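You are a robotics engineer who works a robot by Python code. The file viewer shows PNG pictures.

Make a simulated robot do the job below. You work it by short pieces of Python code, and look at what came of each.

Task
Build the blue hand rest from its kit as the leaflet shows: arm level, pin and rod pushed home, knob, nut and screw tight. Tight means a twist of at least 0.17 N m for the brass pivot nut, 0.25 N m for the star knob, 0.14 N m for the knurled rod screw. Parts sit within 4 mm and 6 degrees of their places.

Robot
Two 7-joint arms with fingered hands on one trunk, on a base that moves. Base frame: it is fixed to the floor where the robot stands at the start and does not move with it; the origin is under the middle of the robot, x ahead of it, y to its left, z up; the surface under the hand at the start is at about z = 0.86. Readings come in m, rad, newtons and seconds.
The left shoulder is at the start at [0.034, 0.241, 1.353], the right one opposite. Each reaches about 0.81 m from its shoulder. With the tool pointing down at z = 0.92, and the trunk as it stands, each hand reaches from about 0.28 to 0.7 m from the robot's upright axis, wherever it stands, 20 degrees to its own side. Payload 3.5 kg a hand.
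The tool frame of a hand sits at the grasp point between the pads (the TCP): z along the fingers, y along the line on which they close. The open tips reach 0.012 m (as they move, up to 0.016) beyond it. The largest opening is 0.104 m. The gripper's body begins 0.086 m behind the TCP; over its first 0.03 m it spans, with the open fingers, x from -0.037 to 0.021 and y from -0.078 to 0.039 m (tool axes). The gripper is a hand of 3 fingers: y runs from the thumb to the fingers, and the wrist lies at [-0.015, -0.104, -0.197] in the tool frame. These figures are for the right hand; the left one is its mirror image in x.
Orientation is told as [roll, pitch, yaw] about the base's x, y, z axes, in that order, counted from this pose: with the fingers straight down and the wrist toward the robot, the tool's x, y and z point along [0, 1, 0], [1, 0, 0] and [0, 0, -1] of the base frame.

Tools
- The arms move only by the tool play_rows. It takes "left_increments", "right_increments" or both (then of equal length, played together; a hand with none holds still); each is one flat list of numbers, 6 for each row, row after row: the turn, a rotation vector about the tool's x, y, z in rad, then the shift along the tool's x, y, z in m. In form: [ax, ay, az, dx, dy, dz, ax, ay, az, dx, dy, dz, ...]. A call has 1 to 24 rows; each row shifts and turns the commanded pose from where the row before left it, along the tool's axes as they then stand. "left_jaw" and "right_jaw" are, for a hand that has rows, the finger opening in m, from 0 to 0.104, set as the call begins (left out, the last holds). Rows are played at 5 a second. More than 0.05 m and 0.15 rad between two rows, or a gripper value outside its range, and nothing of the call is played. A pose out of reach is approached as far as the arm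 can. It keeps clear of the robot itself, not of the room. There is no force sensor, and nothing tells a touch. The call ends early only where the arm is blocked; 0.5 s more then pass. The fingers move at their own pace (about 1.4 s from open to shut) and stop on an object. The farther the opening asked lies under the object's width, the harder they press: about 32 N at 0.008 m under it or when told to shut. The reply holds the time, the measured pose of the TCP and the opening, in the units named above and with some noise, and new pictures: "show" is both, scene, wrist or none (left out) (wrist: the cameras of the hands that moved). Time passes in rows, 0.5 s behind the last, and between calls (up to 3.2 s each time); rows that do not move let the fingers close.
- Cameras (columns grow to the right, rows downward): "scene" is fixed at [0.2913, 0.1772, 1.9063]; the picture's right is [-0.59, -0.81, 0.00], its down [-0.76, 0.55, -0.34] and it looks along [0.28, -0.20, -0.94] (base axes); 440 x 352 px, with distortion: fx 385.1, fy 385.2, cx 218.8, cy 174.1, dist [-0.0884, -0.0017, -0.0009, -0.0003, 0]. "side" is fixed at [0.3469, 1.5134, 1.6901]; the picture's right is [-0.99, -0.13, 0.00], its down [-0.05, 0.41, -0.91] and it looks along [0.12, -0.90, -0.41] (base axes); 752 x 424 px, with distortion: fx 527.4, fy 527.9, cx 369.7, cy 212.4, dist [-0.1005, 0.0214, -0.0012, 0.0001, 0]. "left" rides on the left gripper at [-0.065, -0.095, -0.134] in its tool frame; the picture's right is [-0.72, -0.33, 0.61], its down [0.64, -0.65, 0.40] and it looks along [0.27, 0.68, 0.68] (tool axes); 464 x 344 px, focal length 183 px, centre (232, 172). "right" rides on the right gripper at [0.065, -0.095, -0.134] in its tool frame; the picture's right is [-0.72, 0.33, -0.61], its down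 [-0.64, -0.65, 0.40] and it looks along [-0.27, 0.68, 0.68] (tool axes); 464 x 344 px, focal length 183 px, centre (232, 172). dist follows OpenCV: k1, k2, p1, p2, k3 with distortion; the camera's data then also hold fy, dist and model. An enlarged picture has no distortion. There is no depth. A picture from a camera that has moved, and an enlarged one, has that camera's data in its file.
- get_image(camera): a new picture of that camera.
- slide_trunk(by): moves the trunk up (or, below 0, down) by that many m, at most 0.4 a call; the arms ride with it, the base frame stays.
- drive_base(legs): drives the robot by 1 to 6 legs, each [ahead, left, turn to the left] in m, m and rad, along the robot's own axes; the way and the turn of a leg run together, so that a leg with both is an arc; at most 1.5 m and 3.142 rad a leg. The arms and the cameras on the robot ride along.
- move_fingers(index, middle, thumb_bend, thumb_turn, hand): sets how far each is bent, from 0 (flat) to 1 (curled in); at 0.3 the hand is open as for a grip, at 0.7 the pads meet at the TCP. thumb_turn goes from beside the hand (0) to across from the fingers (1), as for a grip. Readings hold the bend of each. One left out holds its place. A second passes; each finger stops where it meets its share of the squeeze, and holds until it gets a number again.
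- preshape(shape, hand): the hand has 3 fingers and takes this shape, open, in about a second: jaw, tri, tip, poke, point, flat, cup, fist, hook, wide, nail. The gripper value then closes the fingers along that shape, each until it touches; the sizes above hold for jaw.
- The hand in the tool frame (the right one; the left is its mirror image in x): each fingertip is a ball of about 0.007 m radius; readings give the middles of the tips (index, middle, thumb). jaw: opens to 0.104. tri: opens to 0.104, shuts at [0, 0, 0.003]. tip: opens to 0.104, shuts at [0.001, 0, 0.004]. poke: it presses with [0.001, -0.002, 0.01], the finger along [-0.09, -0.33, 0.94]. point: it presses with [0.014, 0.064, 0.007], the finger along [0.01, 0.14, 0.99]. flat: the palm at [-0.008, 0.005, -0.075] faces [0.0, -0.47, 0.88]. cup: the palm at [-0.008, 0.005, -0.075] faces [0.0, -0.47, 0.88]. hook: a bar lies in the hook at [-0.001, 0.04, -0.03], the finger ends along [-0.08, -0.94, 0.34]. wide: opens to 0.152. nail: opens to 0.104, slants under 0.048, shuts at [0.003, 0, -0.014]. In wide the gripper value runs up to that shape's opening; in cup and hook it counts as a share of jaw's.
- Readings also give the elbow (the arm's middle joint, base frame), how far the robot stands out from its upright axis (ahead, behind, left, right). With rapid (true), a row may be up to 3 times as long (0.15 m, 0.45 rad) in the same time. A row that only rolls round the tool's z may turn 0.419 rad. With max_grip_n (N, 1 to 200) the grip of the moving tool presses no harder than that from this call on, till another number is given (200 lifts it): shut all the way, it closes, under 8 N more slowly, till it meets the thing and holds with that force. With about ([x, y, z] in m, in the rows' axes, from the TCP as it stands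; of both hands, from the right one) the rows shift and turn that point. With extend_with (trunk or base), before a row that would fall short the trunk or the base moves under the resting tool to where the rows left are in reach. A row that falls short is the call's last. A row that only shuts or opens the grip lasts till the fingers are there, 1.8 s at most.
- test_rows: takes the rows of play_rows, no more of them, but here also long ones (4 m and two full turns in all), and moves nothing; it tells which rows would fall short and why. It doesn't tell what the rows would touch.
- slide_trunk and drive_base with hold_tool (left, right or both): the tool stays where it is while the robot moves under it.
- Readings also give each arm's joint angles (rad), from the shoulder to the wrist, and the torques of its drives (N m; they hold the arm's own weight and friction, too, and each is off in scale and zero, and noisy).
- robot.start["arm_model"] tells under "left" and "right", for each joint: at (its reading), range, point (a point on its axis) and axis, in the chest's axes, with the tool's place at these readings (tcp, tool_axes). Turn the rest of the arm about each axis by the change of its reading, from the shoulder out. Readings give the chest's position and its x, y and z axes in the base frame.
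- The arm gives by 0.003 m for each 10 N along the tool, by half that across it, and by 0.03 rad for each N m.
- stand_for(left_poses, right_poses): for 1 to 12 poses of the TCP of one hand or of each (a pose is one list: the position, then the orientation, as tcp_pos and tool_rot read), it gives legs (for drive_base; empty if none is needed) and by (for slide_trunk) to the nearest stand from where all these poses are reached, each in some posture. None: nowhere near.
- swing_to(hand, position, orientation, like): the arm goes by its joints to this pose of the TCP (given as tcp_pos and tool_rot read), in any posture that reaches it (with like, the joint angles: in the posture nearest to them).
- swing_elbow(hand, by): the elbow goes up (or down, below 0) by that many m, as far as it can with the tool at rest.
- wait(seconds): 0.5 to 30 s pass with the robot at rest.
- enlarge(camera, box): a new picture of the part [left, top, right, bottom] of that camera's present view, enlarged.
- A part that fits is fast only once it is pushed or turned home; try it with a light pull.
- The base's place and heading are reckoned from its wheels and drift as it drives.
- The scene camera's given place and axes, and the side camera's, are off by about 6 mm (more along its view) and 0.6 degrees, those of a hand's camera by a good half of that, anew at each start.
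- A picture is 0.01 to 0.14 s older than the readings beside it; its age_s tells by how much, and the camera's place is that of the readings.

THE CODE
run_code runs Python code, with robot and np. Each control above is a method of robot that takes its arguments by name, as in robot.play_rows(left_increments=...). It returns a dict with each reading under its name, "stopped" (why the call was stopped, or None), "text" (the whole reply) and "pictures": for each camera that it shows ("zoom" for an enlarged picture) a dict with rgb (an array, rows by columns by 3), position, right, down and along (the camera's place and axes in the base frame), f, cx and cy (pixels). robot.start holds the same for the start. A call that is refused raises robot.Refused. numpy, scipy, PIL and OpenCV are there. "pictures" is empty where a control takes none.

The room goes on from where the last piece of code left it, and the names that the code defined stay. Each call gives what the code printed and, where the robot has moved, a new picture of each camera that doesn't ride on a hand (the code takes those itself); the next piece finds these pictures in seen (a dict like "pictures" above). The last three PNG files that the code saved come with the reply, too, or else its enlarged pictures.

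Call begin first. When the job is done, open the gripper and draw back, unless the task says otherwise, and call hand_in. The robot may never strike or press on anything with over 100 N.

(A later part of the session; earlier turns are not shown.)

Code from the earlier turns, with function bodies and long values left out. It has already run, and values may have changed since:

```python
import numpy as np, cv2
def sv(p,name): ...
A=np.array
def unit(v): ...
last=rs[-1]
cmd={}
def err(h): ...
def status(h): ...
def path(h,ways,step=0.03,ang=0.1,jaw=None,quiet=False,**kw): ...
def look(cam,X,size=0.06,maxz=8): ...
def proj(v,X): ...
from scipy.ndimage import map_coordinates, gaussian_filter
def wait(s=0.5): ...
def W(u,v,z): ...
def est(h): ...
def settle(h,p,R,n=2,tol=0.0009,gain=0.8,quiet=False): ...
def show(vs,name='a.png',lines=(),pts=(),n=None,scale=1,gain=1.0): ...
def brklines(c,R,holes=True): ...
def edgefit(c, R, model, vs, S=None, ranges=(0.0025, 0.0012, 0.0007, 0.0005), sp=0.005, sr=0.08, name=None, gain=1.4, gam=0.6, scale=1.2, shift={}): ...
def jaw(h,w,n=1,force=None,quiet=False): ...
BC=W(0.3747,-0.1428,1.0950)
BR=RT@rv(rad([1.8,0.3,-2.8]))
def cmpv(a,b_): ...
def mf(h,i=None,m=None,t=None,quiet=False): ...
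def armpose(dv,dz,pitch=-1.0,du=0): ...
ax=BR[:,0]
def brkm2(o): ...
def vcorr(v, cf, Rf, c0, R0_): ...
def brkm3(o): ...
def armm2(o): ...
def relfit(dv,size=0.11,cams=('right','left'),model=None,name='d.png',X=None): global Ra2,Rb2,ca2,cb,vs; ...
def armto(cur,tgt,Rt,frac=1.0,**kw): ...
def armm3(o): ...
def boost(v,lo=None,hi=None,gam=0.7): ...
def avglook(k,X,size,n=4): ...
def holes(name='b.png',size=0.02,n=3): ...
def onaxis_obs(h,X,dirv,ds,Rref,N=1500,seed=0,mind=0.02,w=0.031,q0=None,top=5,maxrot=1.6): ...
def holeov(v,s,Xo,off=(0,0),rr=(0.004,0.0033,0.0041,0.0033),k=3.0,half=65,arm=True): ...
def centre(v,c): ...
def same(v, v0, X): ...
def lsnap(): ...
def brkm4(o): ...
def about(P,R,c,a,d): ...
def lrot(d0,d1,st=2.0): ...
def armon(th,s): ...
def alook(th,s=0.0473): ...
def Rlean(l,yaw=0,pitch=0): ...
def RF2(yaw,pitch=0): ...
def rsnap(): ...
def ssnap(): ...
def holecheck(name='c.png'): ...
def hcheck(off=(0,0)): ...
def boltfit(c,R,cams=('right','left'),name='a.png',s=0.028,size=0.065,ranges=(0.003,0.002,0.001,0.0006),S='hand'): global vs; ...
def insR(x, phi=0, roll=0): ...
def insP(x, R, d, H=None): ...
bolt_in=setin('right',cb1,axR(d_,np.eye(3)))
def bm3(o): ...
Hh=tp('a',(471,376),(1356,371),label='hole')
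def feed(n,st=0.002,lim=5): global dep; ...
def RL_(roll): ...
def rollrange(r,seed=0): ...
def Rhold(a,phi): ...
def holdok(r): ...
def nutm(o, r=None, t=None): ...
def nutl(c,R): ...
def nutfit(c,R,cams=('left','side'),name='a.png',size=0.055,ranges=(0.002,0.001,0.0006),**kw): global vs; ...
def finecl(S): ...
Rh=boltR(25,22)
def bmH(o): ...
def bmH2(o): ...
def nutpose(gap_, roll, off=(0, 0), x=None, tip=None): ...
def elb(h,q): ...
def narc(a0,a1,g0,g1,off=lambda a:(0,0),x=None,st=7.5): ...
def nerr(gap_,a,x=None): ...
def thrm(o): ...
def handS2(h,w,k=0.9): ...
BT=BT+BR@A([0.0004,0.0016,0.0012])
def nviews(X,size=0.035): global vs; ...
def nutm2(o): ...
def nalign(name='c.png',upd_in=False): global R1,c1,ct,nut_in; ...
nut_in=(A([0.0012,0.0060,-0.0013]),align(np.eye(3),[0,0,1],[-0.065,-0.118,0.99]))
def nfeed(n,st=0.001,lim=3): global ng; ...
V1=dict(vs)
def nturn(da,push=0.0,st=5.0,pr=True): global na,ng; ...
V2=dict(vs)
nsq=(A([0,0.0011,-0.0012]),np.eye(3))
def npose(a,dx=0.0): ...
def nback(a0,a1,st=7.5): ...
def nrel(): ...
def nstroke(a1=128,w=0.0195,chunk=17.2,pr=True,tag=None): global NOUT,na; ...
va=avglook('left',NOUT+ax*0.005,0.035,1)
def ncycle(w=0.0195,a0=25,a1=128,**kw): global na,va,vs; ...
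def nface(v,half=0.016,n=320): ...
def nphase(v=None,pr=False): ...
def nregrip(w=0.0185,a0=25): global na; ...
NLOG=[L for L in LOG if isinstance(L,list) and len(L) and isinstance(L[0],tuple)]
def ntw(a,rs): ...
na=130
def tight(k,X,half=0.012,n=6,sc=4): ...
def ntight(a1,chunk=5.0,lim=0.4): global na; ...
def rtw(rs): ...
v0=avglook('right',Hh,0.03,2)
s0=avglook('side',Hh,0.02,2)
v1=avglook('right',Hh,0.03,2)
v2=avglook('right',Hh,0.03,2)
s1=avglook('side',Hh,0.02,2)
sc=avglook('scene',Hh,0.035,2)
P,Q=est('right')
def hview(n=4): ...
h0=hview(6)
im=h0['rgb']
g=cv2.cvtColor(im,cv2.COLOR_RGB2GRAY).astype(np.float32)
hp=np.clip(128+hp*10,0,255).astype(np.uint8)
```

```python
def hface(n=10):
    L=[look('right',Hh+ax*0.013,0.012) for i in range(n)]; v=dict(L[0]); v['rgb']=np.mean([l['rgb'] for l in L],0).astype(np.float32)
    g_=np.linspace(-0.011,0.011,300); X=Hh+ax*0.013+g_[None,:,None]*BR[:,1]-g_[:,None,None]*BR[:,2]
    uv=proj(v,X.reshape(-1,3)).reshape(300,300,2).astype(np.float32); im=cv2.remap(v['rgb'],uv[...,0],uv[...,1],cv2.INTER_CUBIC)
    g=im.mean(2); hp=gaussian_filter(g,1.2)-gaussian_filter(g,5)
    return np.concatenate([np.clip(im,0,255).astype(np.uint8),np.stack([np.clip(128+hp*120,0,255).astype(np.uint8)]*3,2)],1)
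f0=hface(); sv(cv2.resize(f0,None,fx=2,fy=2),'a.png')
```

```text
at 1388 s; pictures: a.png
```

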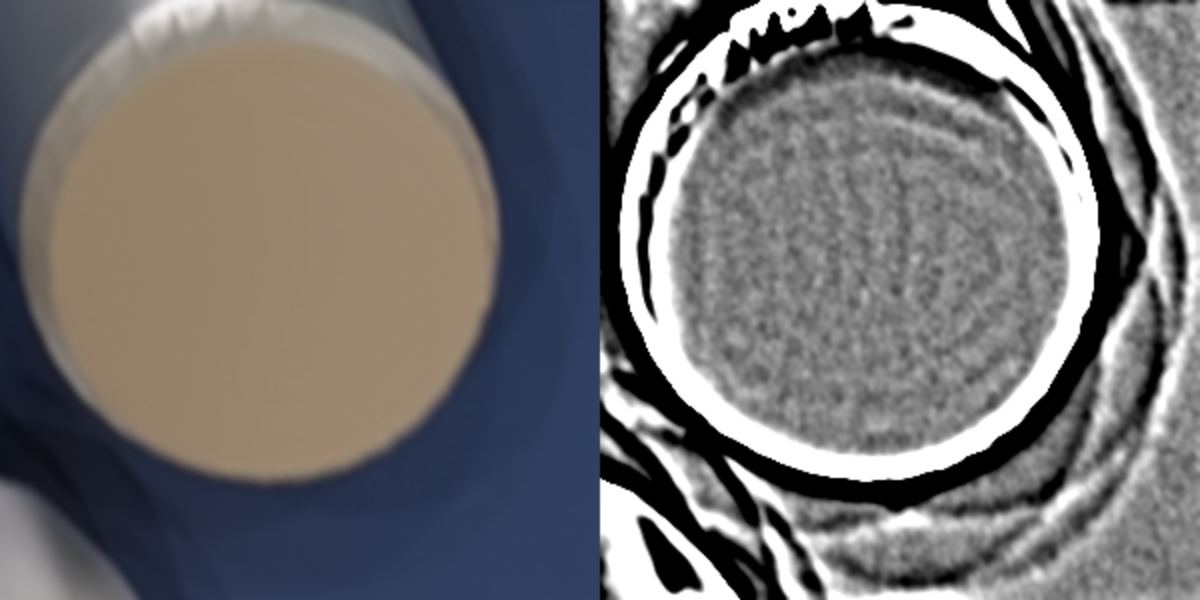

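```python
def hspark(n=5):
    L=[look('right',Hh+ax*0.010,0.012) for i in range(n)]; v=dict(L[0]); v['rgb']=np.mean([l['rgb'] for l in L],0).astype(np.uint8); return v
settle('right',Hh-Rh@A([-0.0069,-0.0004,0.0069]),Rh,n=3,tol=0.0006)
wait(0.5); op=[]
for i in range(4): wait(0.5); op.append(last)
T0=np.mean([A(r['right_joint torques']) for r in op],0); refR=dict(last); refR['right_joint torques']=T0.tolist()
hs0=hspark(); s0=avglook('side',Hh,0.02,2)
jaw('right',0.017,n=5); wait(0.5); print(rtw([last]),(A(last['right_fingertips'])*1000).round(1).tolist())
jaw('right',0.012,n=4); wait(0.5); print(rtw([last]),(A(last['right_fingertips'])*1000).round(1).tolist())
jaw('right',0.008,n=4); wait(0.5); print(rtw([last]),(A(last['right_fingertips'])*1000).round(1).tolist())
v2=avglook('right',Hh,0.03,2); s1=avglook('side',Hh,0.02,2)
show(dict(a=hs0,b=v2,c=s1),'a.png',scale=1.15)
```

```text
right at [ 0.3994 -0.1164  1.0821] off mm [-0.2  0.4  0.1] deg [ 0.21 -0.38 -0.07] q [ 1.03  0.13 -0.87  0.99  1.39 -1.64  1.92]
right tip w 0.0142 tips [[-0.1, 13.8, 4.0], [-9.0, -3.0, -54.7], [0.0, -16.0, 3.3]] [0.64, 0.97, 0.64, 1.0]
(array([-0.1,  0.5,  0.5]), array([ 0.011, -0.011, -0.013])) [[-0.1, 13.8, 4.0], [-9.0, -2.5, -50.5], [0.4, -16.3, 2.8]]
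right tip w 0.0141 tips [[0.1, 12.7, 4.8], [-7.8, -1.5, -58.0], [-0.1, -13.7, 1.4]] [0.65, 1.0, 0.64, 1.0]
right cmd off record by mm [-0.7  0.1  0.4] deg [ 0.06 -0.04 -0.01]
(array([ 0.1, -0.1,  0.7]), array([ 0.043,  0.001, -0.008])) [[1.2, 13.7, 4.1], [-7.8, -1.6, -58.4], [0.2, -15.0, 3.4]]
right tip w 0.0115 tips [[0.3, 11.9, 4.2], [-7.8, -1.6, -58.4], [0.0, -14.3, 3.3]] [0.65, 1.0, 0.65, 1.0]
right cmd off record by mm [ 0.1 -0.8 -0. ] deg [-0.01 -0.01  0.02]
(array([0.1, 0.3, 0.2]), array([0.123, 0.008, 0.009])) [[-0.3, 13.4, 4.6], [-7.8, -1.6, -58.4], [0.6, -13.8, 1.8]]
at 1398 s; pictures: scene, side, a.png
```

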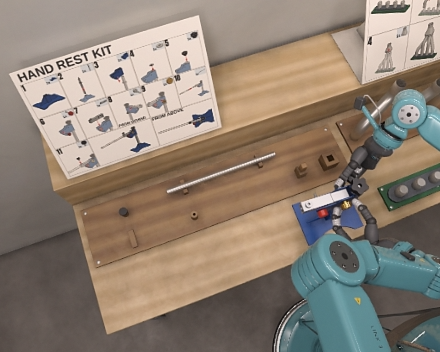

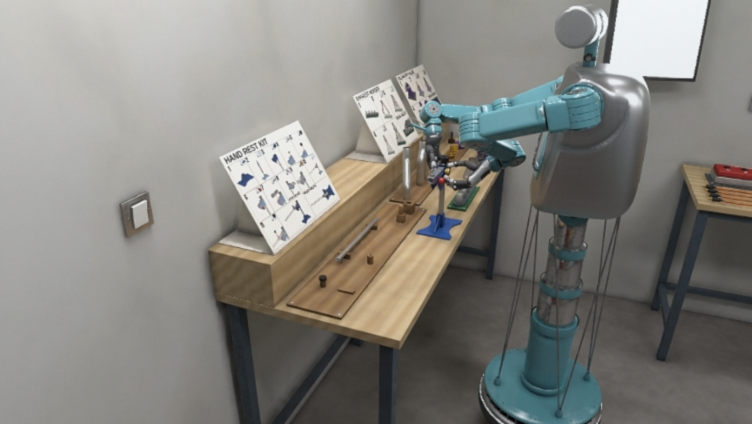

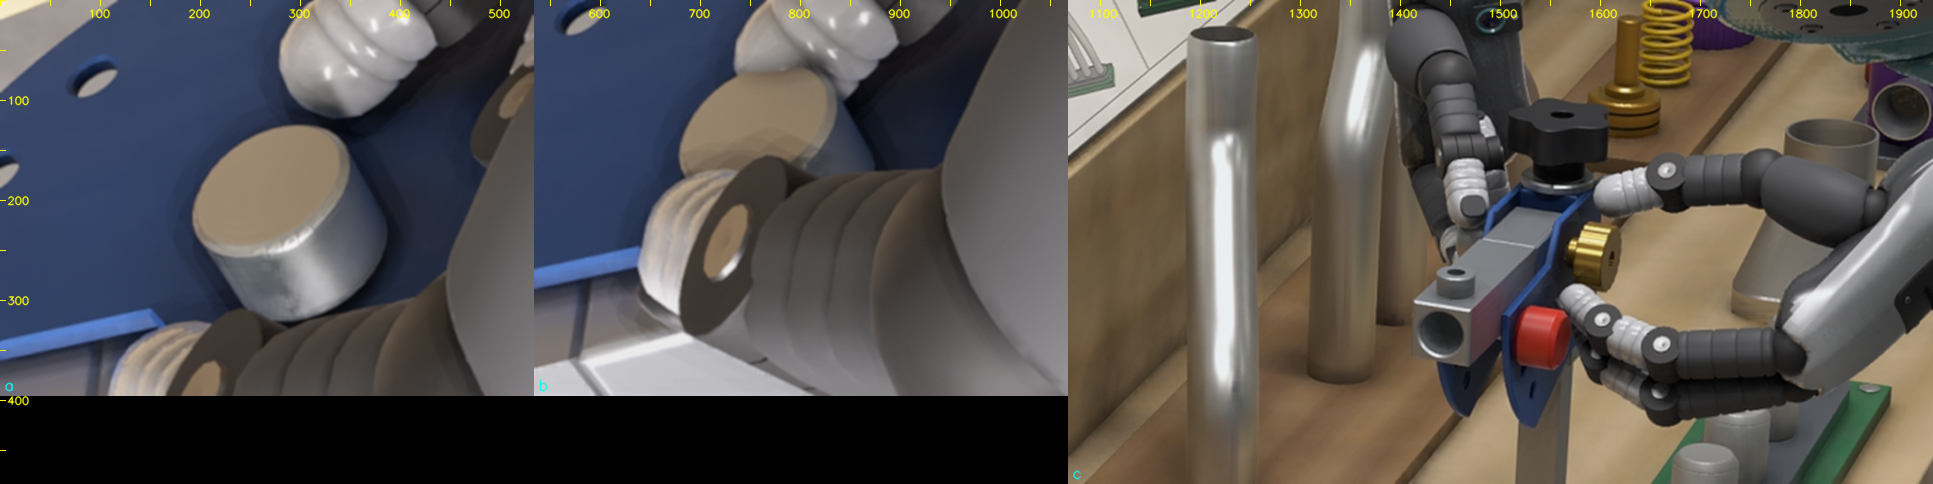

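```python
NOUT=BT+BR@A([-0.0038,0.0004,0.0007])
def ntight(a1,chunk=5.0,lim=0.4):
    global na
    out=[]; n=int(np.ceil((a1-na)/chunk-1e-6))
    for a in np.linspace(na,a1,n+1)[1:]:
        P0,Q0=cmd['left']; F=Q0@ntw(na,[last])[0]; d=-F*0.00007*(np.linalg.norm(F)>1.5); d=np.clip(d,-0.0005,0.0005)
        path('left',[about(P0+d*t,Q0,NOUT,ax,(a-na)*t) for t in (0.5,1)],ang=0.149,quiet=True); na=a
        e=err('left'); out.append((a,last)); tw=ntw(a,[last]); rw=rtw([last])
        print('a',round(a,1),'ph',nphase(),'rel',nrel().round(1),'lag',(BR.T@e[1])[0].round(2),'R',rw[0],rw[1][0].round(2),'L',tw[0],tw[1][2],tw[2])
        if tw[1][2]>lim: break
    NLOG.append(out)
nregrip(0.013,40)
print(ntw(na,[last]))
ntight(100,chunk=6,lim=0.3)
vs=nviews(BT); vs['right']=avglook('right',Hh,0.03,2); show(vs,'a.png',scale=1.25)
```

```text
open ph (1.5, 2.6, array([ 0.5, -0.6]))
back ph (13.0, 2.5, array([-0.5,  2.1]))
grip (14.4, 1.7, array([-0.8,  0.8])) [-1.33 -0.03 -0.14] [ 1.9  1.4 -0.2] [0.63, 0.63, 0.63, 1.0]
(array([ 1.3, -1.2, -2.4]), array([-0.02,  0.03, -0.01]), 0.07)
a 46.0 ph (15.5, 1.6, array([-0.1,  0.9])) rel [-0.3 -0.3 -0.4] lag 0.05 R [ 1.5  1.4 -0.5] 0.05 L [ 1.   0.  -1.4] 0.01 0.05
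a 52.0 ph (16.7, 1.6, array([-0.1,  0.8])) rel [-0.4 -1.2 -0.2] lag -0.16 R [ 1.4  1.7 -0.1] -0.07 L [ 0.4  1.1 -1. ] 0.02 0.02
a 58.0 ph (17.7, 1.6, array([0.1, 0.6])) rel [-0.3 -0.9  0.1] lag 0.03 R [1.6 1.5 0.1] 0.06 L [ 0.8  0.9 -2. ] -0.04 -0.03
a 64.0 ph (17.3, 1.7, array([0.2, 0.6])) rel [ 0.  -0.4 -0.2] lag -0.13 R [1.3 2.1 0.3] -0.13 L [-0.5 -2.3 -2.8] 0.01 0.02
a 70.0 ph (15.7, 2.0, array([0.2, 0.7])) rel [-0.  -0.5 -0.3] lag 0.06 R [1.  2.1 0.2] -0.17 L [-1.5 -0.  -0.9] 0.05 -0.01
a 76.0 ph (15.7, 1.8, array([0.2, 0.7])) rel [-0.  -0.  -0.1] lag 0.14 R [ 2.   1.7 -0.1] -0.04 L [-2.  -4.2 -3. ] -0.01 -0.02
a 82.0 ph (14.8, 2.0, array([0.2, 0.6])) rel [ 0.1  0.2 -0.5] lag -0.3 R [1.3 2.1 0.1] -0.16 L [-0.3 -1.5  0.2] -0.0 0.01
a 88.0 ph (15.0, 1.8, array([0.3, 0.3])) rel [-0.2  0.4 -0.7] lag 0.02 R [1.2 2.3 0.3] -0.22 L [-1.4 -0.4 -1.6] 0.05 -0.03
a 94.0 ph (17.3, 1.8, array([0.7, 0.1])) rel [ 0.3  0.1 -0.5] lag -0.03 R [ 1.2  1.7 -0.3] 0.03 L [-0.7  0.9 -0.9] 0.0 -0.06
a 100.0 ph (18.0, 2.1, array([1.1, 0.2])) rel [ 0.6  0.4 -1.1] lag -0.07 R [0.7 1.7 0.4] -0.14 L [-1.4  0.   0.6] 0.07 -0.0
at 1414 s; pictures: scene, side, a.png
```

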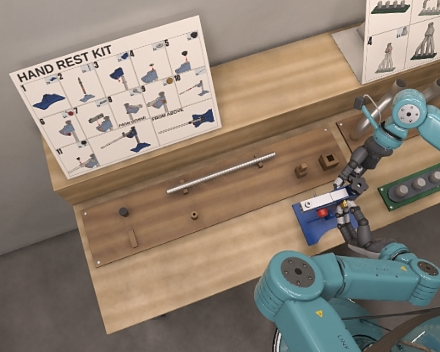

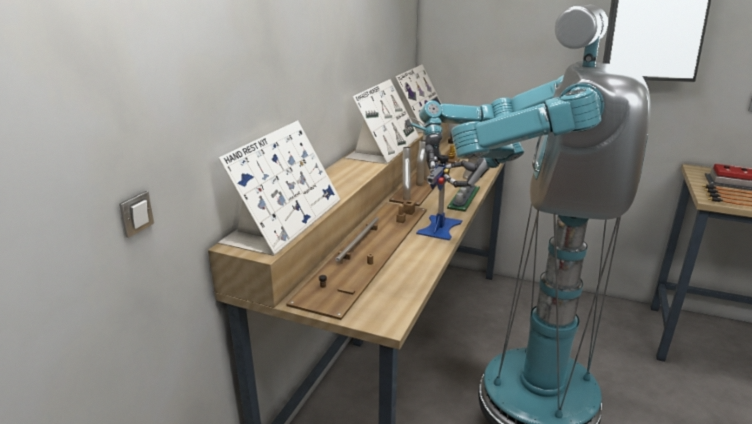

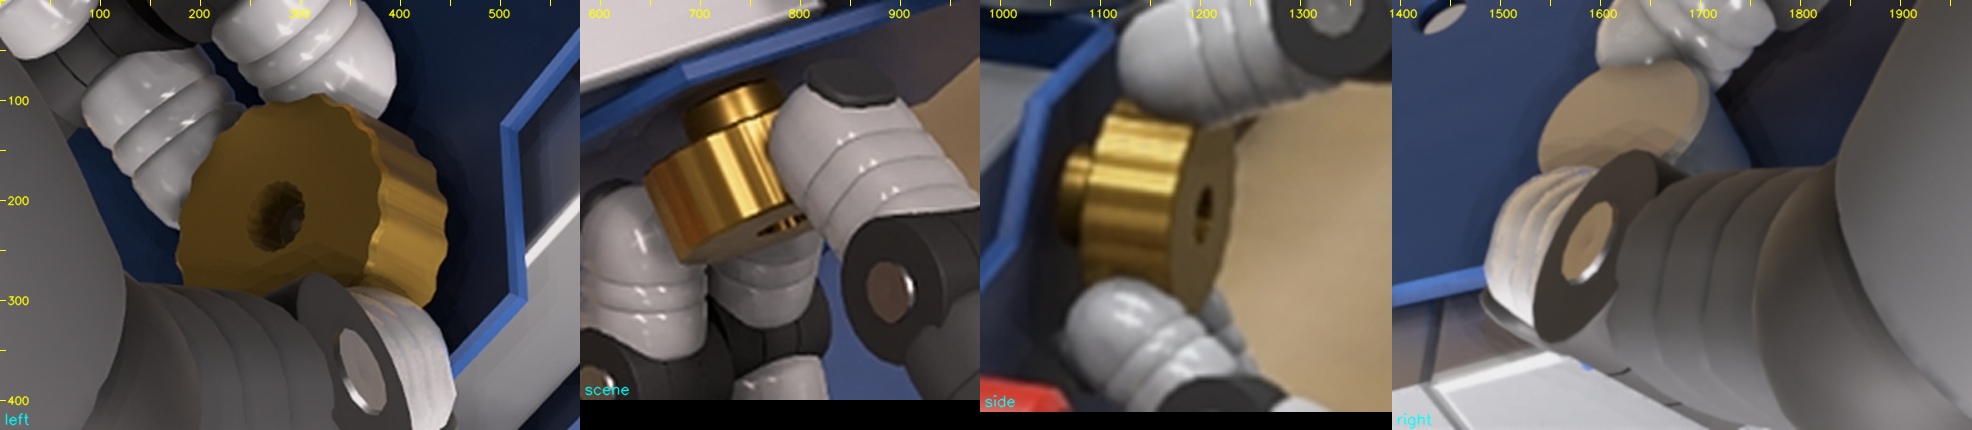

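```python
def nhole(n=6):
    L=[look('left',NOUT,0.012) for i in range(n)]; v=dict(L[0]); v['rgb']=np.mean([l['rgb'] for l in L],0).astype(np.float32)
    im=nface(v,0.007,560); im=(255*(np.clip(im,0,255)/110.).clip(0,1)**0.6).astype(np.uint8)
    for k in range(0,560,40): cv2.line(im,(k,0),(k,8),(255,255,0),1); cv2.line(im,(0,k),(8,k),(255,255,0),1)
    return im
nh0=nhole(); sv(nh0,'a.png')
```

```text
at 1414 s; pictures: a.png
```

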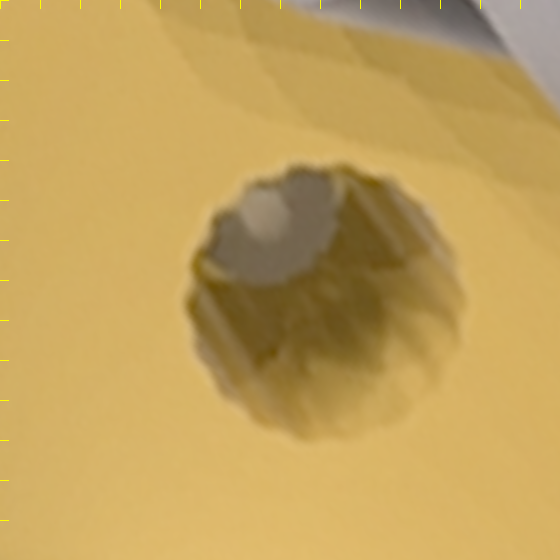

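```python
ntight(130,chunk=6,lim=0.3)
nh1=nhole()
nregrip(0.013,40)
ntight(82,chunk=6,lim=0.3)
nh2=nhole(); sv(np.concatenate([nh0,nh1,nh2],1),'b.png')
vs=nviews(BT); vs['right']=avglook('right',Hh,0.03,2); show(vs,'a.png',scale=1.25)
```

```text
a 106.0 ph (16.9, 1.7, array([ 0.7, -0.2])) rel [-0.6 -0.2 -1.2] lag -0.28 R [0.4 2.1 0.8] -0.15 L [ 1.2  1.4 -0. ] 0.05 0.1
a 112.0 ph (16.7, 1.5, array([ 0.7, -0.4])) rel [-0.5 -0.1 -0.8] lag -0.03 R [1.1 2.  0.3] -0.05 L [ 0.8  1.5 -2. ] 0.04 0.04
a 118.0 ph (16.8, 1.6, array([ 0.7, -0.4])) rel [-0.4  0.2 -1. ] lag -0.24 R [1.2 2.4 0.4] -0.24 L [ 0.3  1.8 -1.7] 0.09 0.04
a 124.0 ph (17.1, 1.6, array([ 0.8, -0.4])) rel [-0.7  0.1 -1. ] lag -0.11 R [0.9 1.5 0.7] -0.08 L [ 1.6  1.1 -0.1] 0.03 0.1
a 130.0 ph (17.5, 1.9, array([ 1. , -0.2])) rel [-0.1  0.5 -1.3] lag 0.31 R [0.7 1.6 0. ] -0.04 L [0.9 1.4 0.8] -0.03 -0.05
open ph (16.6, 2.7, array([1.2, 0.4]))
back ph (6.1, 2.4, array([-1.7,  1.2]))
grip (7.2, 1.9, array([-1.2,  0.1])) [-1.13 -0.37 -0.06] [-1.5  0.2  1.8] [0.62, 0.63, 0.63, 1.0]
a 46.0 ph (10.1, 1.6, array([-0.4,  0.5])) rel [0.3 0.1 1.2] lag 0.04 R [-1.5  0.3  1.6] -0.04 L [-1.   0.4  1.3] 0.0 -0.02
a 52.0 ph (13.7, 1.1, array([-0.6, -0.2])) rel [ 0.3  0.3 -0.6] lag 0.23 R [ 2.3  1.4 -0.4] 0.15 L [ 0.9  0.4 -0.2] -0.08 -0.03
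a 58.0 ph (9.0, 1.1, array([-1.1,  0.2])) rel [-1.2 -0.6 -1.1] lag 0.01 R [ 2.1  2.2 -0.2] -0.09 L [ 0.2 -1.1 -0.1] -0.03 -0.0
a 64.0 ph (11.7, 1.5, array([-0.1, -0.1])) rel [-0.6  0.1  0.9] lag 0.15 R [-1.4  0.8  2. ] -0.13 L [0.3 0.9 0.8] -0.07 -0.06
a 70.0 ph (8.8, 1.8, array([-0.6, -0.1])) rel [-1.6 -0.7 -0.2] lag -0.01 R [-1.9  0.9  1.8] -0.12 L [0.3 2.7 2.7] 0.01 0.01
a 76.0 ph (13.0, 2.0, array([0.5, 1.1])) rel [-0.5 -0.1  2.4] lag 0.01 R [-9.  -7.3 -6.8] -0.0 L [-2.3  0.7  5.4] -0.01 -0.09
a 82.0 ph (12.3, 2.0, array([0.3, 0.9])) rel [-0.5 -1.1  3.4] lag -0.12 R [-11.3  -2.9  -3.2] -0.07 L [-0.2  1.6  6.4] 0.01 0.03
at 1432 s; pictures: scene, side, b.png, a.png
```

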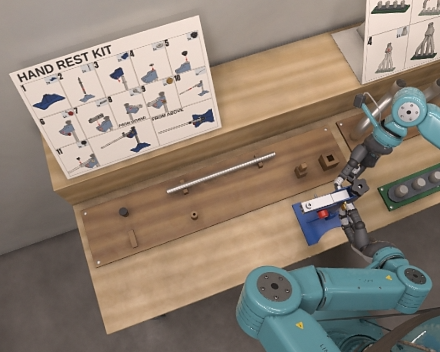

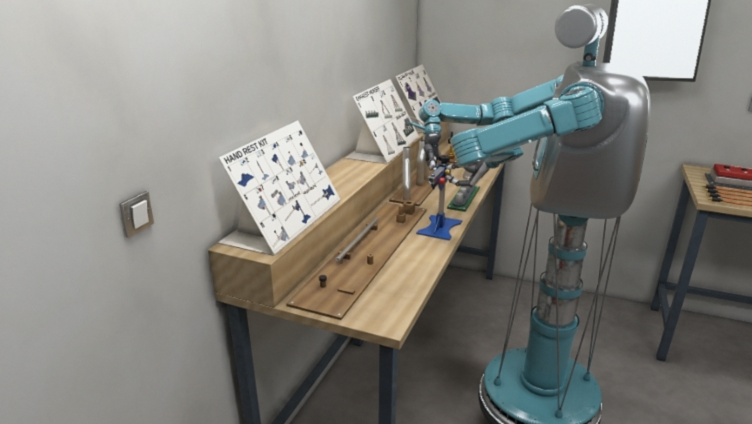

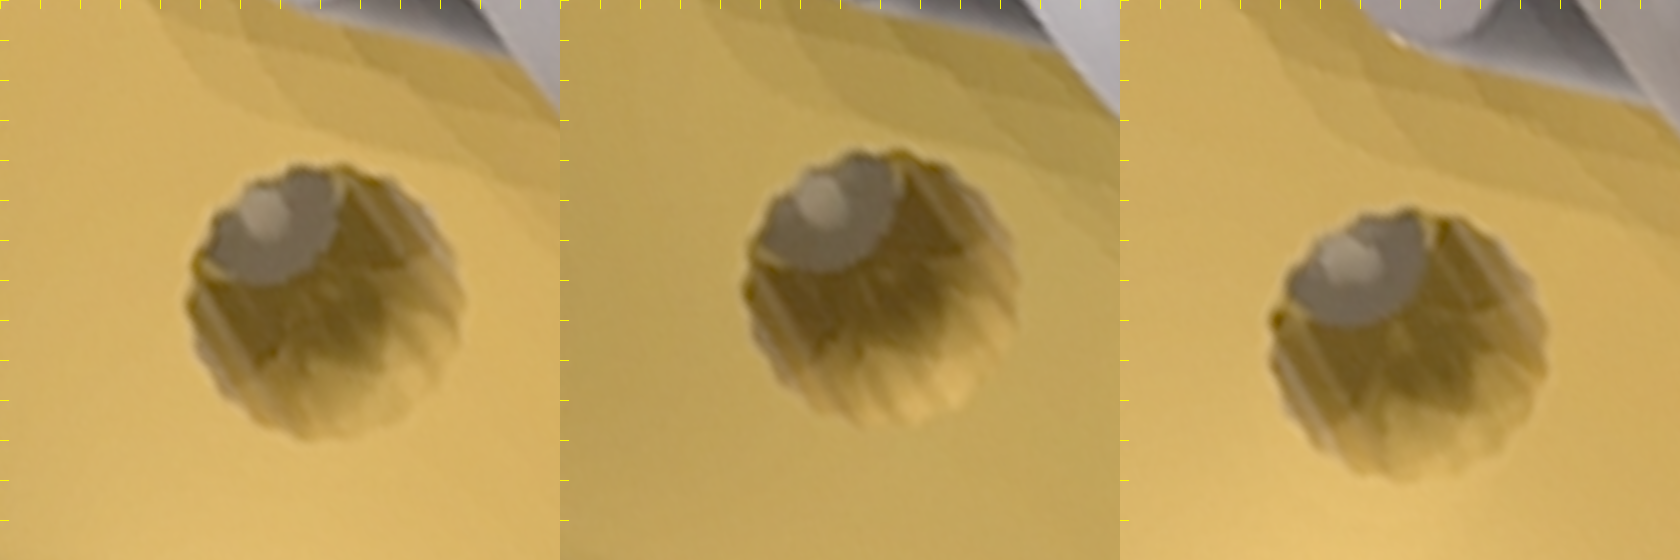

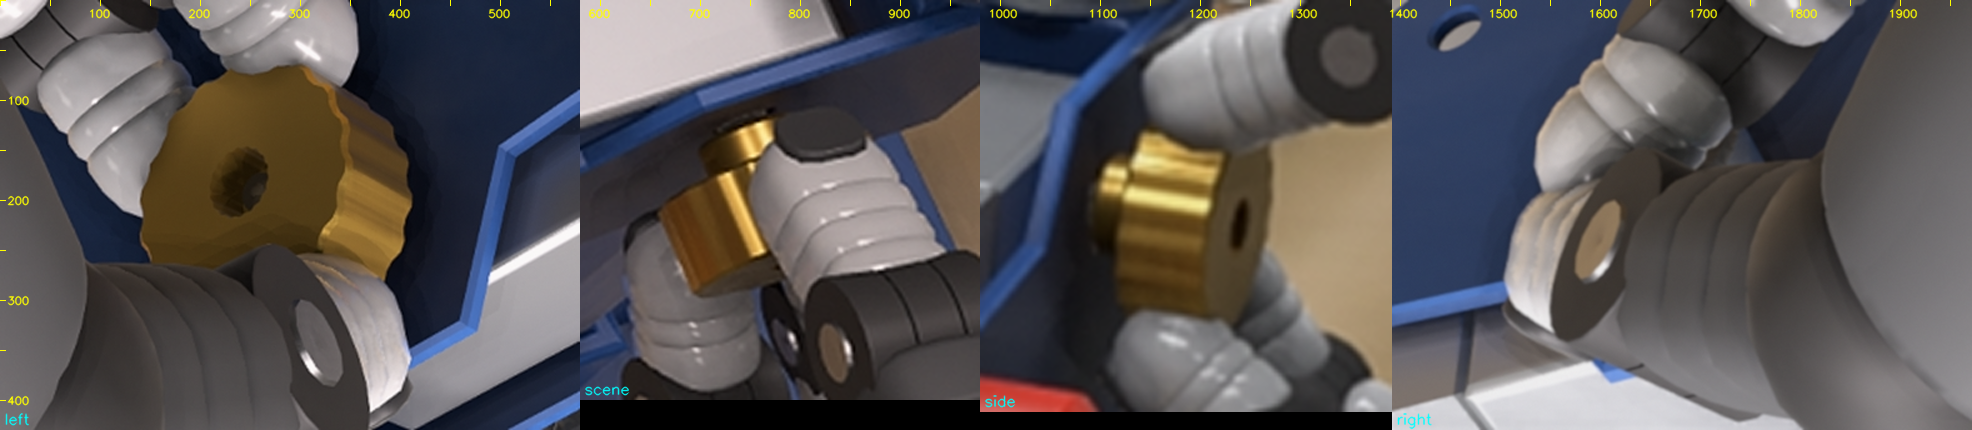

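```python
jaw('right',0.018,n=3); print(rtw([last]),ntw(na,[last]))
jaw('right',0.032,n=4); print(rtw([last]),ntw(na,[last]))
jaw('left',0.032,n=4); wait(0.5); print(rtw([last]),ntw(na,[last]))
vs=nviews(BT); vs['right']=avglook('right',Hh,0.03,2); show(vs,'a.png',scale=1.25)
s1=avglook('side',W(0.375,-0.14,0.98),0.16,2); sc=avglook('scene',BC,0.08,2); show(dict(a=s1,b=sc),'b.png',scale=1.4,lines=brklines(BC,BR))
```

```text
right tip w 0.0204 tips [[-0.1, 17.3, 4.4], [-8.3, -3.9, -48.1], [-0.4, -16.8, 3.3]] [0.6, 0.93, 0.62, 1.0]
right cmd off record by mm [0.8 0.7 0.9] deg [-0.07  0.09  0.02]
(array([-0.5,  0. , -0.2]), array([0.015, 0.078, 0.002])) (array([-0.9,  1. ,  0.9]), array([-0.  ,  0.03, -0.05]), -0.08)
right tip w 0.0324 tips [[-0.1, 22.8, 3.7], [-8.3, -3.9, -48.1], [-0.2, -24.2, 3.1]] [0.57, 0.93, 0.57, 1.0]
right cmd off record by mm [-0.5 -0.1 -1. ] deg [ 0.05 -0.06 -0.04]
(array([ 0. , -0.1,  0. ]), array([-0.003, -0.005, -0.009])) (array([-1.4,  0.9, -0.4]), array([ 0.  ,  0.01, -0.02]), -0.09)
left tri w 0.0327 tips [[-8.3, 23.2, 4.4], [8.2, 22.5, 4.3], [0.1, -24.1, 2.7]] [0.58, 0.57, 0.58, 1.0]
left cmd off record by mm [-0.3  1.   0.4] deg [ 0.03 -0.06 -0.1 ]
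(array([ 0.2, -0. ,  0.2]), array([-0.041, -0.005,  0.021])) (array([ 1.1,  1.6, -1.1]), array([-0.01,  0.04, -0.05]), -0.01)
at 1438 s; pictures: scene, side, a.png, b.png
```

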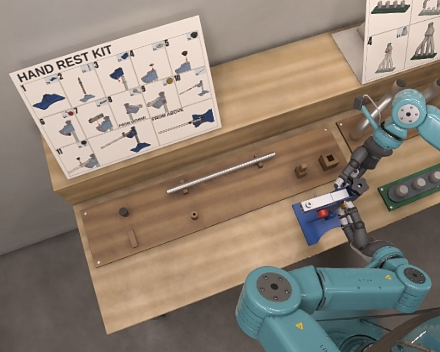

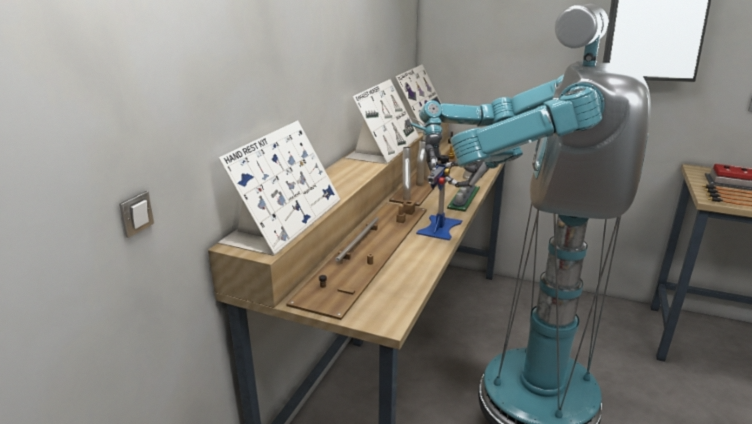

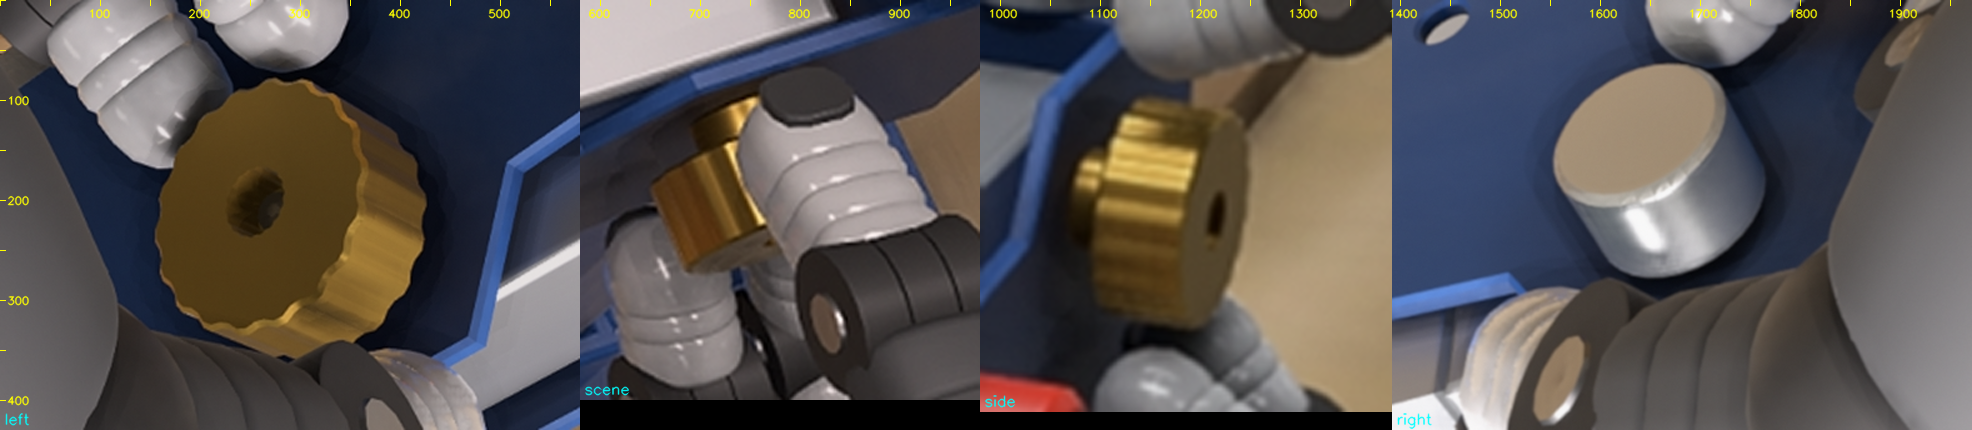

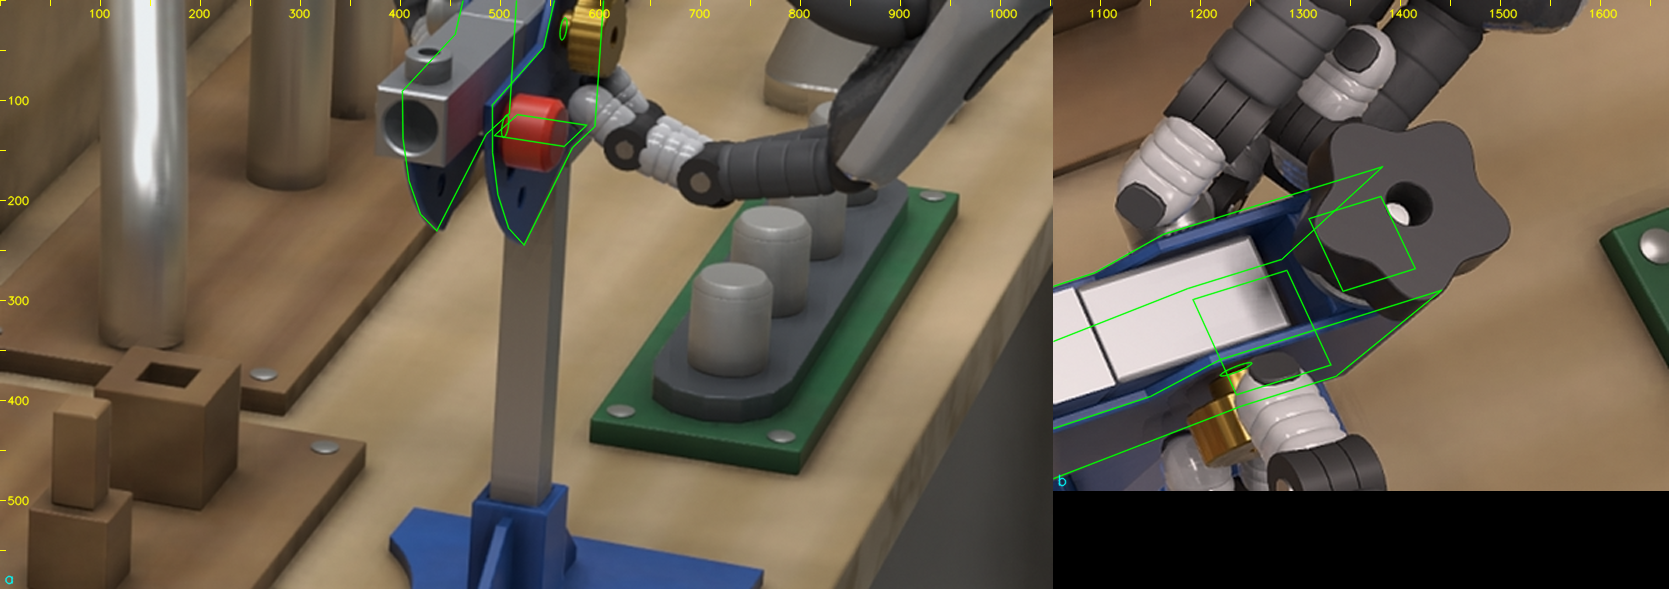

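```python
path('left',nback(na,130),ang=0.149,quiet=True); na=130
vs=nviews(BT)
c1,R1=edgefit(NOUT,RL_(0),nutm2,{k:vs[k] for k in ('scene','side')},handS2('left',0.034),ranges=(0.0012,0.0006,0.0004),sp=0.002,sr=0.005,name='c.png',scale=1.7)
print('nut outer face rel BT',(BR.T@(c1-BT)*1000).round(2),'axis',(BR.T@R1[:,2]).round(3))
sv(np.concatenate([tight('scene',BT+ax*0.011),tight('scene',Hh+ax*0.004),tight('right',Hh+ax*0.004,0.016)],1),'d.png')
hs1=hspark(); show(dict(a=hs0,b=hs1),'a.png',scale=1.9)
```

```text
nut outer face rel BT [-3.91  0.47 -0.21] axis [ 1.   -0.01  0.01]
at 1440 s; pictures: scene, side, c.png, d.png, a.png
```

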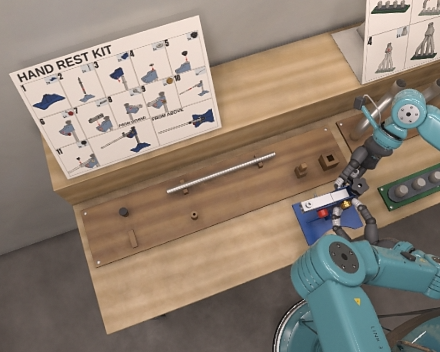

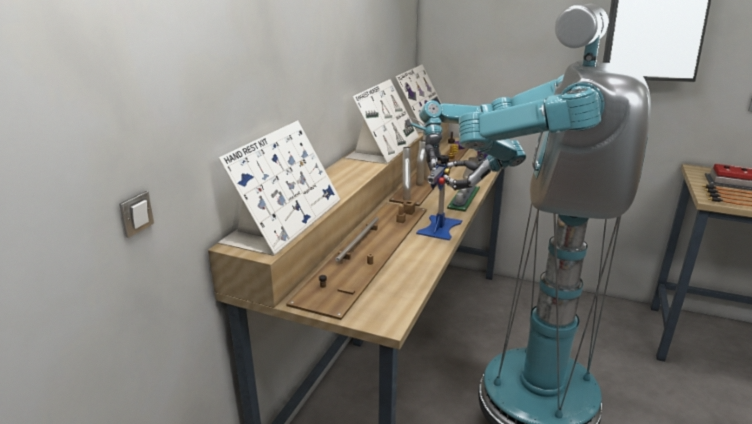

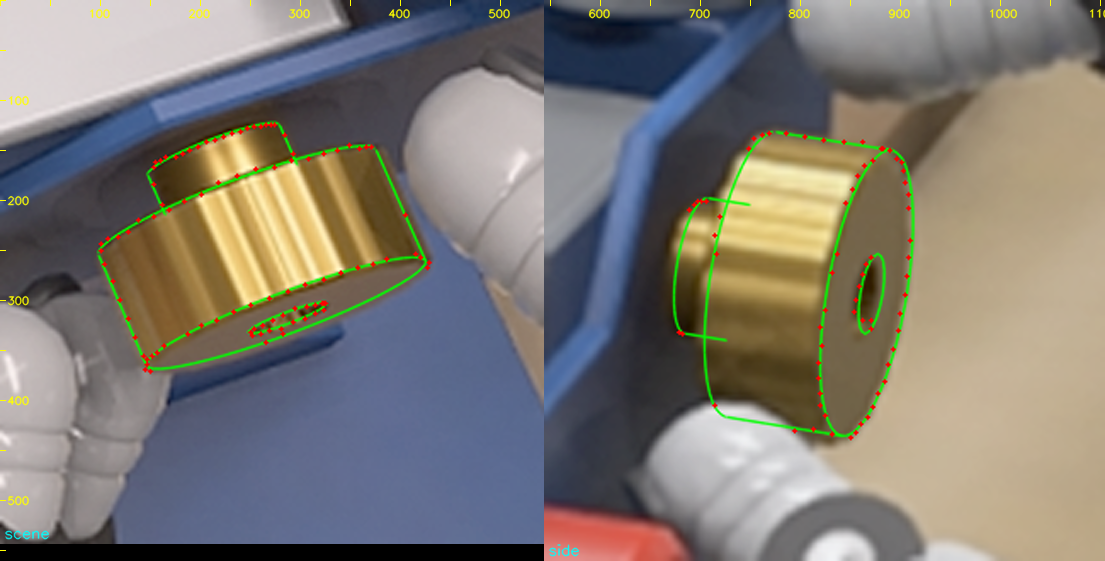

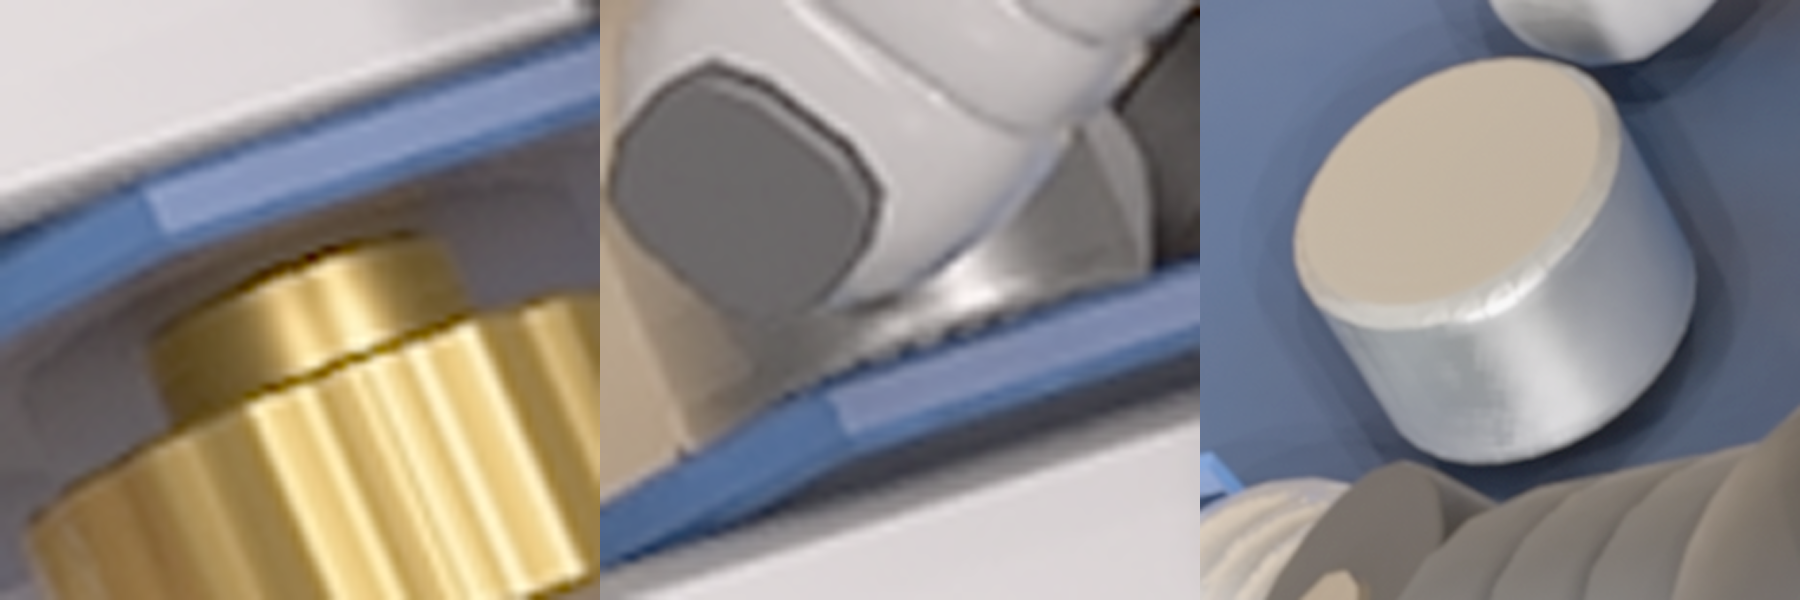

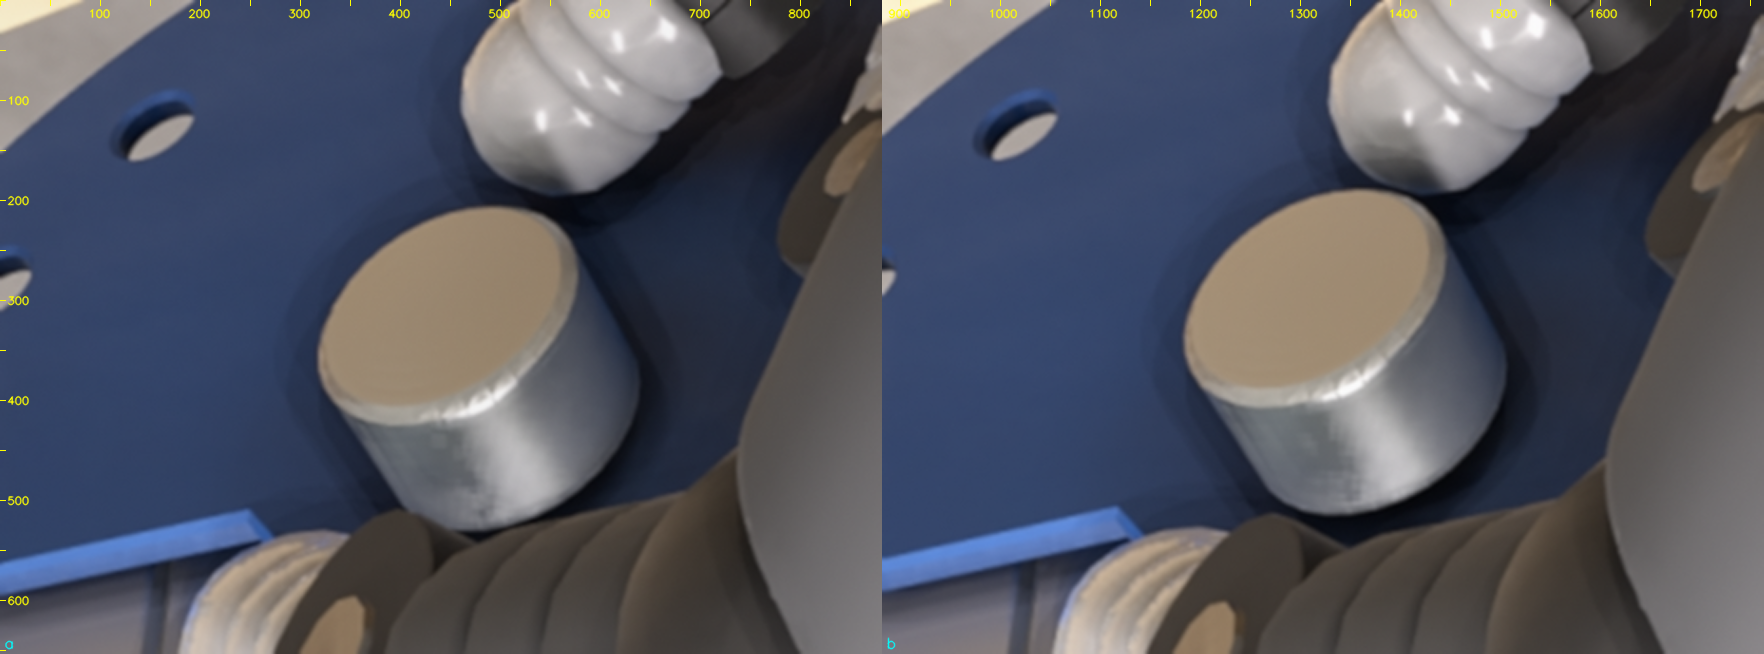

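```python
def holeim(v,c_in,gain=110.):
    P,Q=v['tool']; c=P+Q@c_in[0]; R=Q@c_in[1]
    g=np.linspace(-0.007,0.007,420); X=c+g[None,:,None]*R[:,0]+g[:,None,None]*R[:,1]
    uv=proj(v,X.reshape(-1,3)).reshape(420,420,2).astype(np.float32); im=cv2.remap(v['rgb'].astype(np.float32),uv[...,0],uv[...,1],cv2.INTER_CUBIC)
    im=(255*(np.clip(im,0,255)/gain).clip(0,1)**0.6).astype(np.uint8)
    for k in range(0,420,30): cv2.line(im,(k,0),(k,8),(255,255,0),1); cv2.line(im,(0,k),(8,k),(255,255,0),1)
    return im
sv(np.concatenate([holeim(V1['left'],nut_in),holeim(V2['left'],nut_in),holeim(va,nsq),holeim(vs['left'],nsq)],1),'a.png')
```

```text
at 1440 s; pictures: a.png
```

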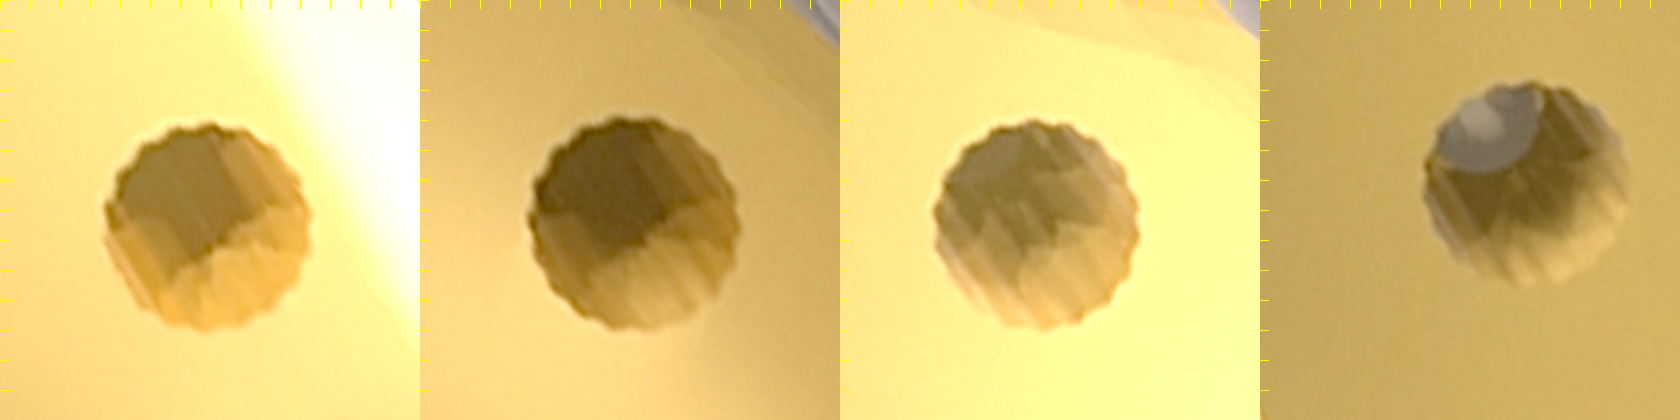

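```python
def tipdepth(n=6):
    L=[look('left',NOUT,0.012) for i in range(n)]; v=dict(L[0]); v['rgb']=np.mean([l['rgb'] for l in L],0).astype(np.float32)
    im=gaussian_filter(nface(v,0.007,560),(1.5,1.5,0)); y=(im[...,0]-im[...,2])/(im[...,0]+im[...,2]+10); lum=im[...,0]
    grey=(y<0.22); lab,nl=ndi.label(grey); cand=[(np.sum(lab==k),k) for k in range(1,nl+1) if np.linalg.norm(A(ndi.center_of_mass(lab==k))-[220,265])<110]
    g=lab==max(cand)[1]; g=ndi.binary_fill_holes(g)
    C=max(cv2.findContours(g.astype(np.uint8),cv2.RETR_EXTERNAL,cv2.CHAIN_APPROX_NONE)[0],key=len)[:,0].astype(float)
    u=unit(A([0.065,0.095])); s=C@u; t=C@A([u[1],-u[0]]); mid=np.abs(t-np.median(t))<25
    sm=s[mid]; far=sm[sm>sm.mean()]; near=sm[sm<sm.mean()]
    return round(float((far.mean()-near.mean())/40),3), (255*(np.clip(im,0,255)/110.).clip(0,1)**0.6).astype(np.uint8), C
import scipy.ndimage as ndi
def tdshow(name='b.png'):
    d,im,C=tipdepth(); im=im.copy()
    for p in C[::3]: cv2.circle(im,(int(p[0]),int(p[1])),1,(255,0,0),-1)
    TD.append(im); sv(np.concatenate(TD[-3:],1),name); return d
TD=[]
NOUT=BT+BR@A([-0.0038,0.0004,0.0002])
settle('left',*npose(130),quiet=True)
print('visible width of tip',[tdshow() for i in range(2)])
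nregrip(0.018,40)
ntight(130,chunk=11.25,lim=0.3)
jaw('left',0.032,n=4,quiet=True); wait(0.5)
print('visible width of tip',tdshow())
hs2=hspark(); show(dict(a=hs1,b=hs2),'a.png',scale=1.9)
```

```text
visible width of tip [0.407, 0.42]
open ph (13.4, 2.7, array([1.4, 1.2]))
back ph (3.7, 2.5, array([-0.4,  2.1]))
grip (6.8, 2.5, array([0. , 1.4])) [-0.98 -0.44 -0.09] [ 0.2  0.  -0.1] [0.62, 0.63, 0.62, 1.0]
a 51.2 ph (6.4, 2.5, array([-0. ,  0.8])) rel [-0.3  0.3  0.2] lag 0.18 R [0.  0.3 0.2] -0.09 L [0.2 1.  0.4] -0.07 -0.08
a 62.5 ph (6.0, 2.5, array([0.2, 1.5])) rel [-0.4 -0.3 -0.4] lag -0.01 R [ 0.1  0.2 -0. ] -0.02 L [ 0.1  0.3 -0.2] -0.08 -0.08
a 73.8 ph (9.4, 2.4, array([0.6, 1.3])) rel [-0.3 -0.3 -0.2] lag 0.15 R [0.1 0.1 0.1] -0.05 L [0.9 0.6 0.3] -0.01 0.04
a 85.0 ph (7.1, 2.5, array([0.6, 0.9])) rel [-0.5 -0.1  0.3] lag -0.14 R [0.  0.4 0.4] -0.12 L [-0.2  1.   1. ] -0.0 -0.0
a 96.2 ph (8.8, 2.5, array([0.7, 0.7])) rel [-0.4  0.1  0.4] lag -0.29 R [0.  0.1 0.2] -0.06 L [ 0.5  1.7 -0.6] -0.08 -0.09
a 107.5 ph (9.1, 2.4, array([1.1, 0.8])) rel [ 0.4 -0.9 -0.7] lag -0.18 R [-0.5  0.2  0.1] -0.05 L [0.1 1.6 0.5] -0.04 -0.07
a 118.8 ph (8.3, 2.4, array([0.9, 0.9])) rel [-0.1  0.  -0.9] lag 0.09 R [-1.  -0.3  0. ] 0.03 L [1.  0.7 0.1] 0.04 0.07
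a 130.0 ph (10.1, 2.5, array([ 1.2, -0. ])) rel [-0.4 -0.5 -0.5] lag -0.33 R [ 0.1 -0.5 -0. ] 0.08 L [ 1.4  3.  -0.1] 0.09 0.07
visible width of tip 0.192
at 1458 s; pictures: scene, side, b.png, a.png
```

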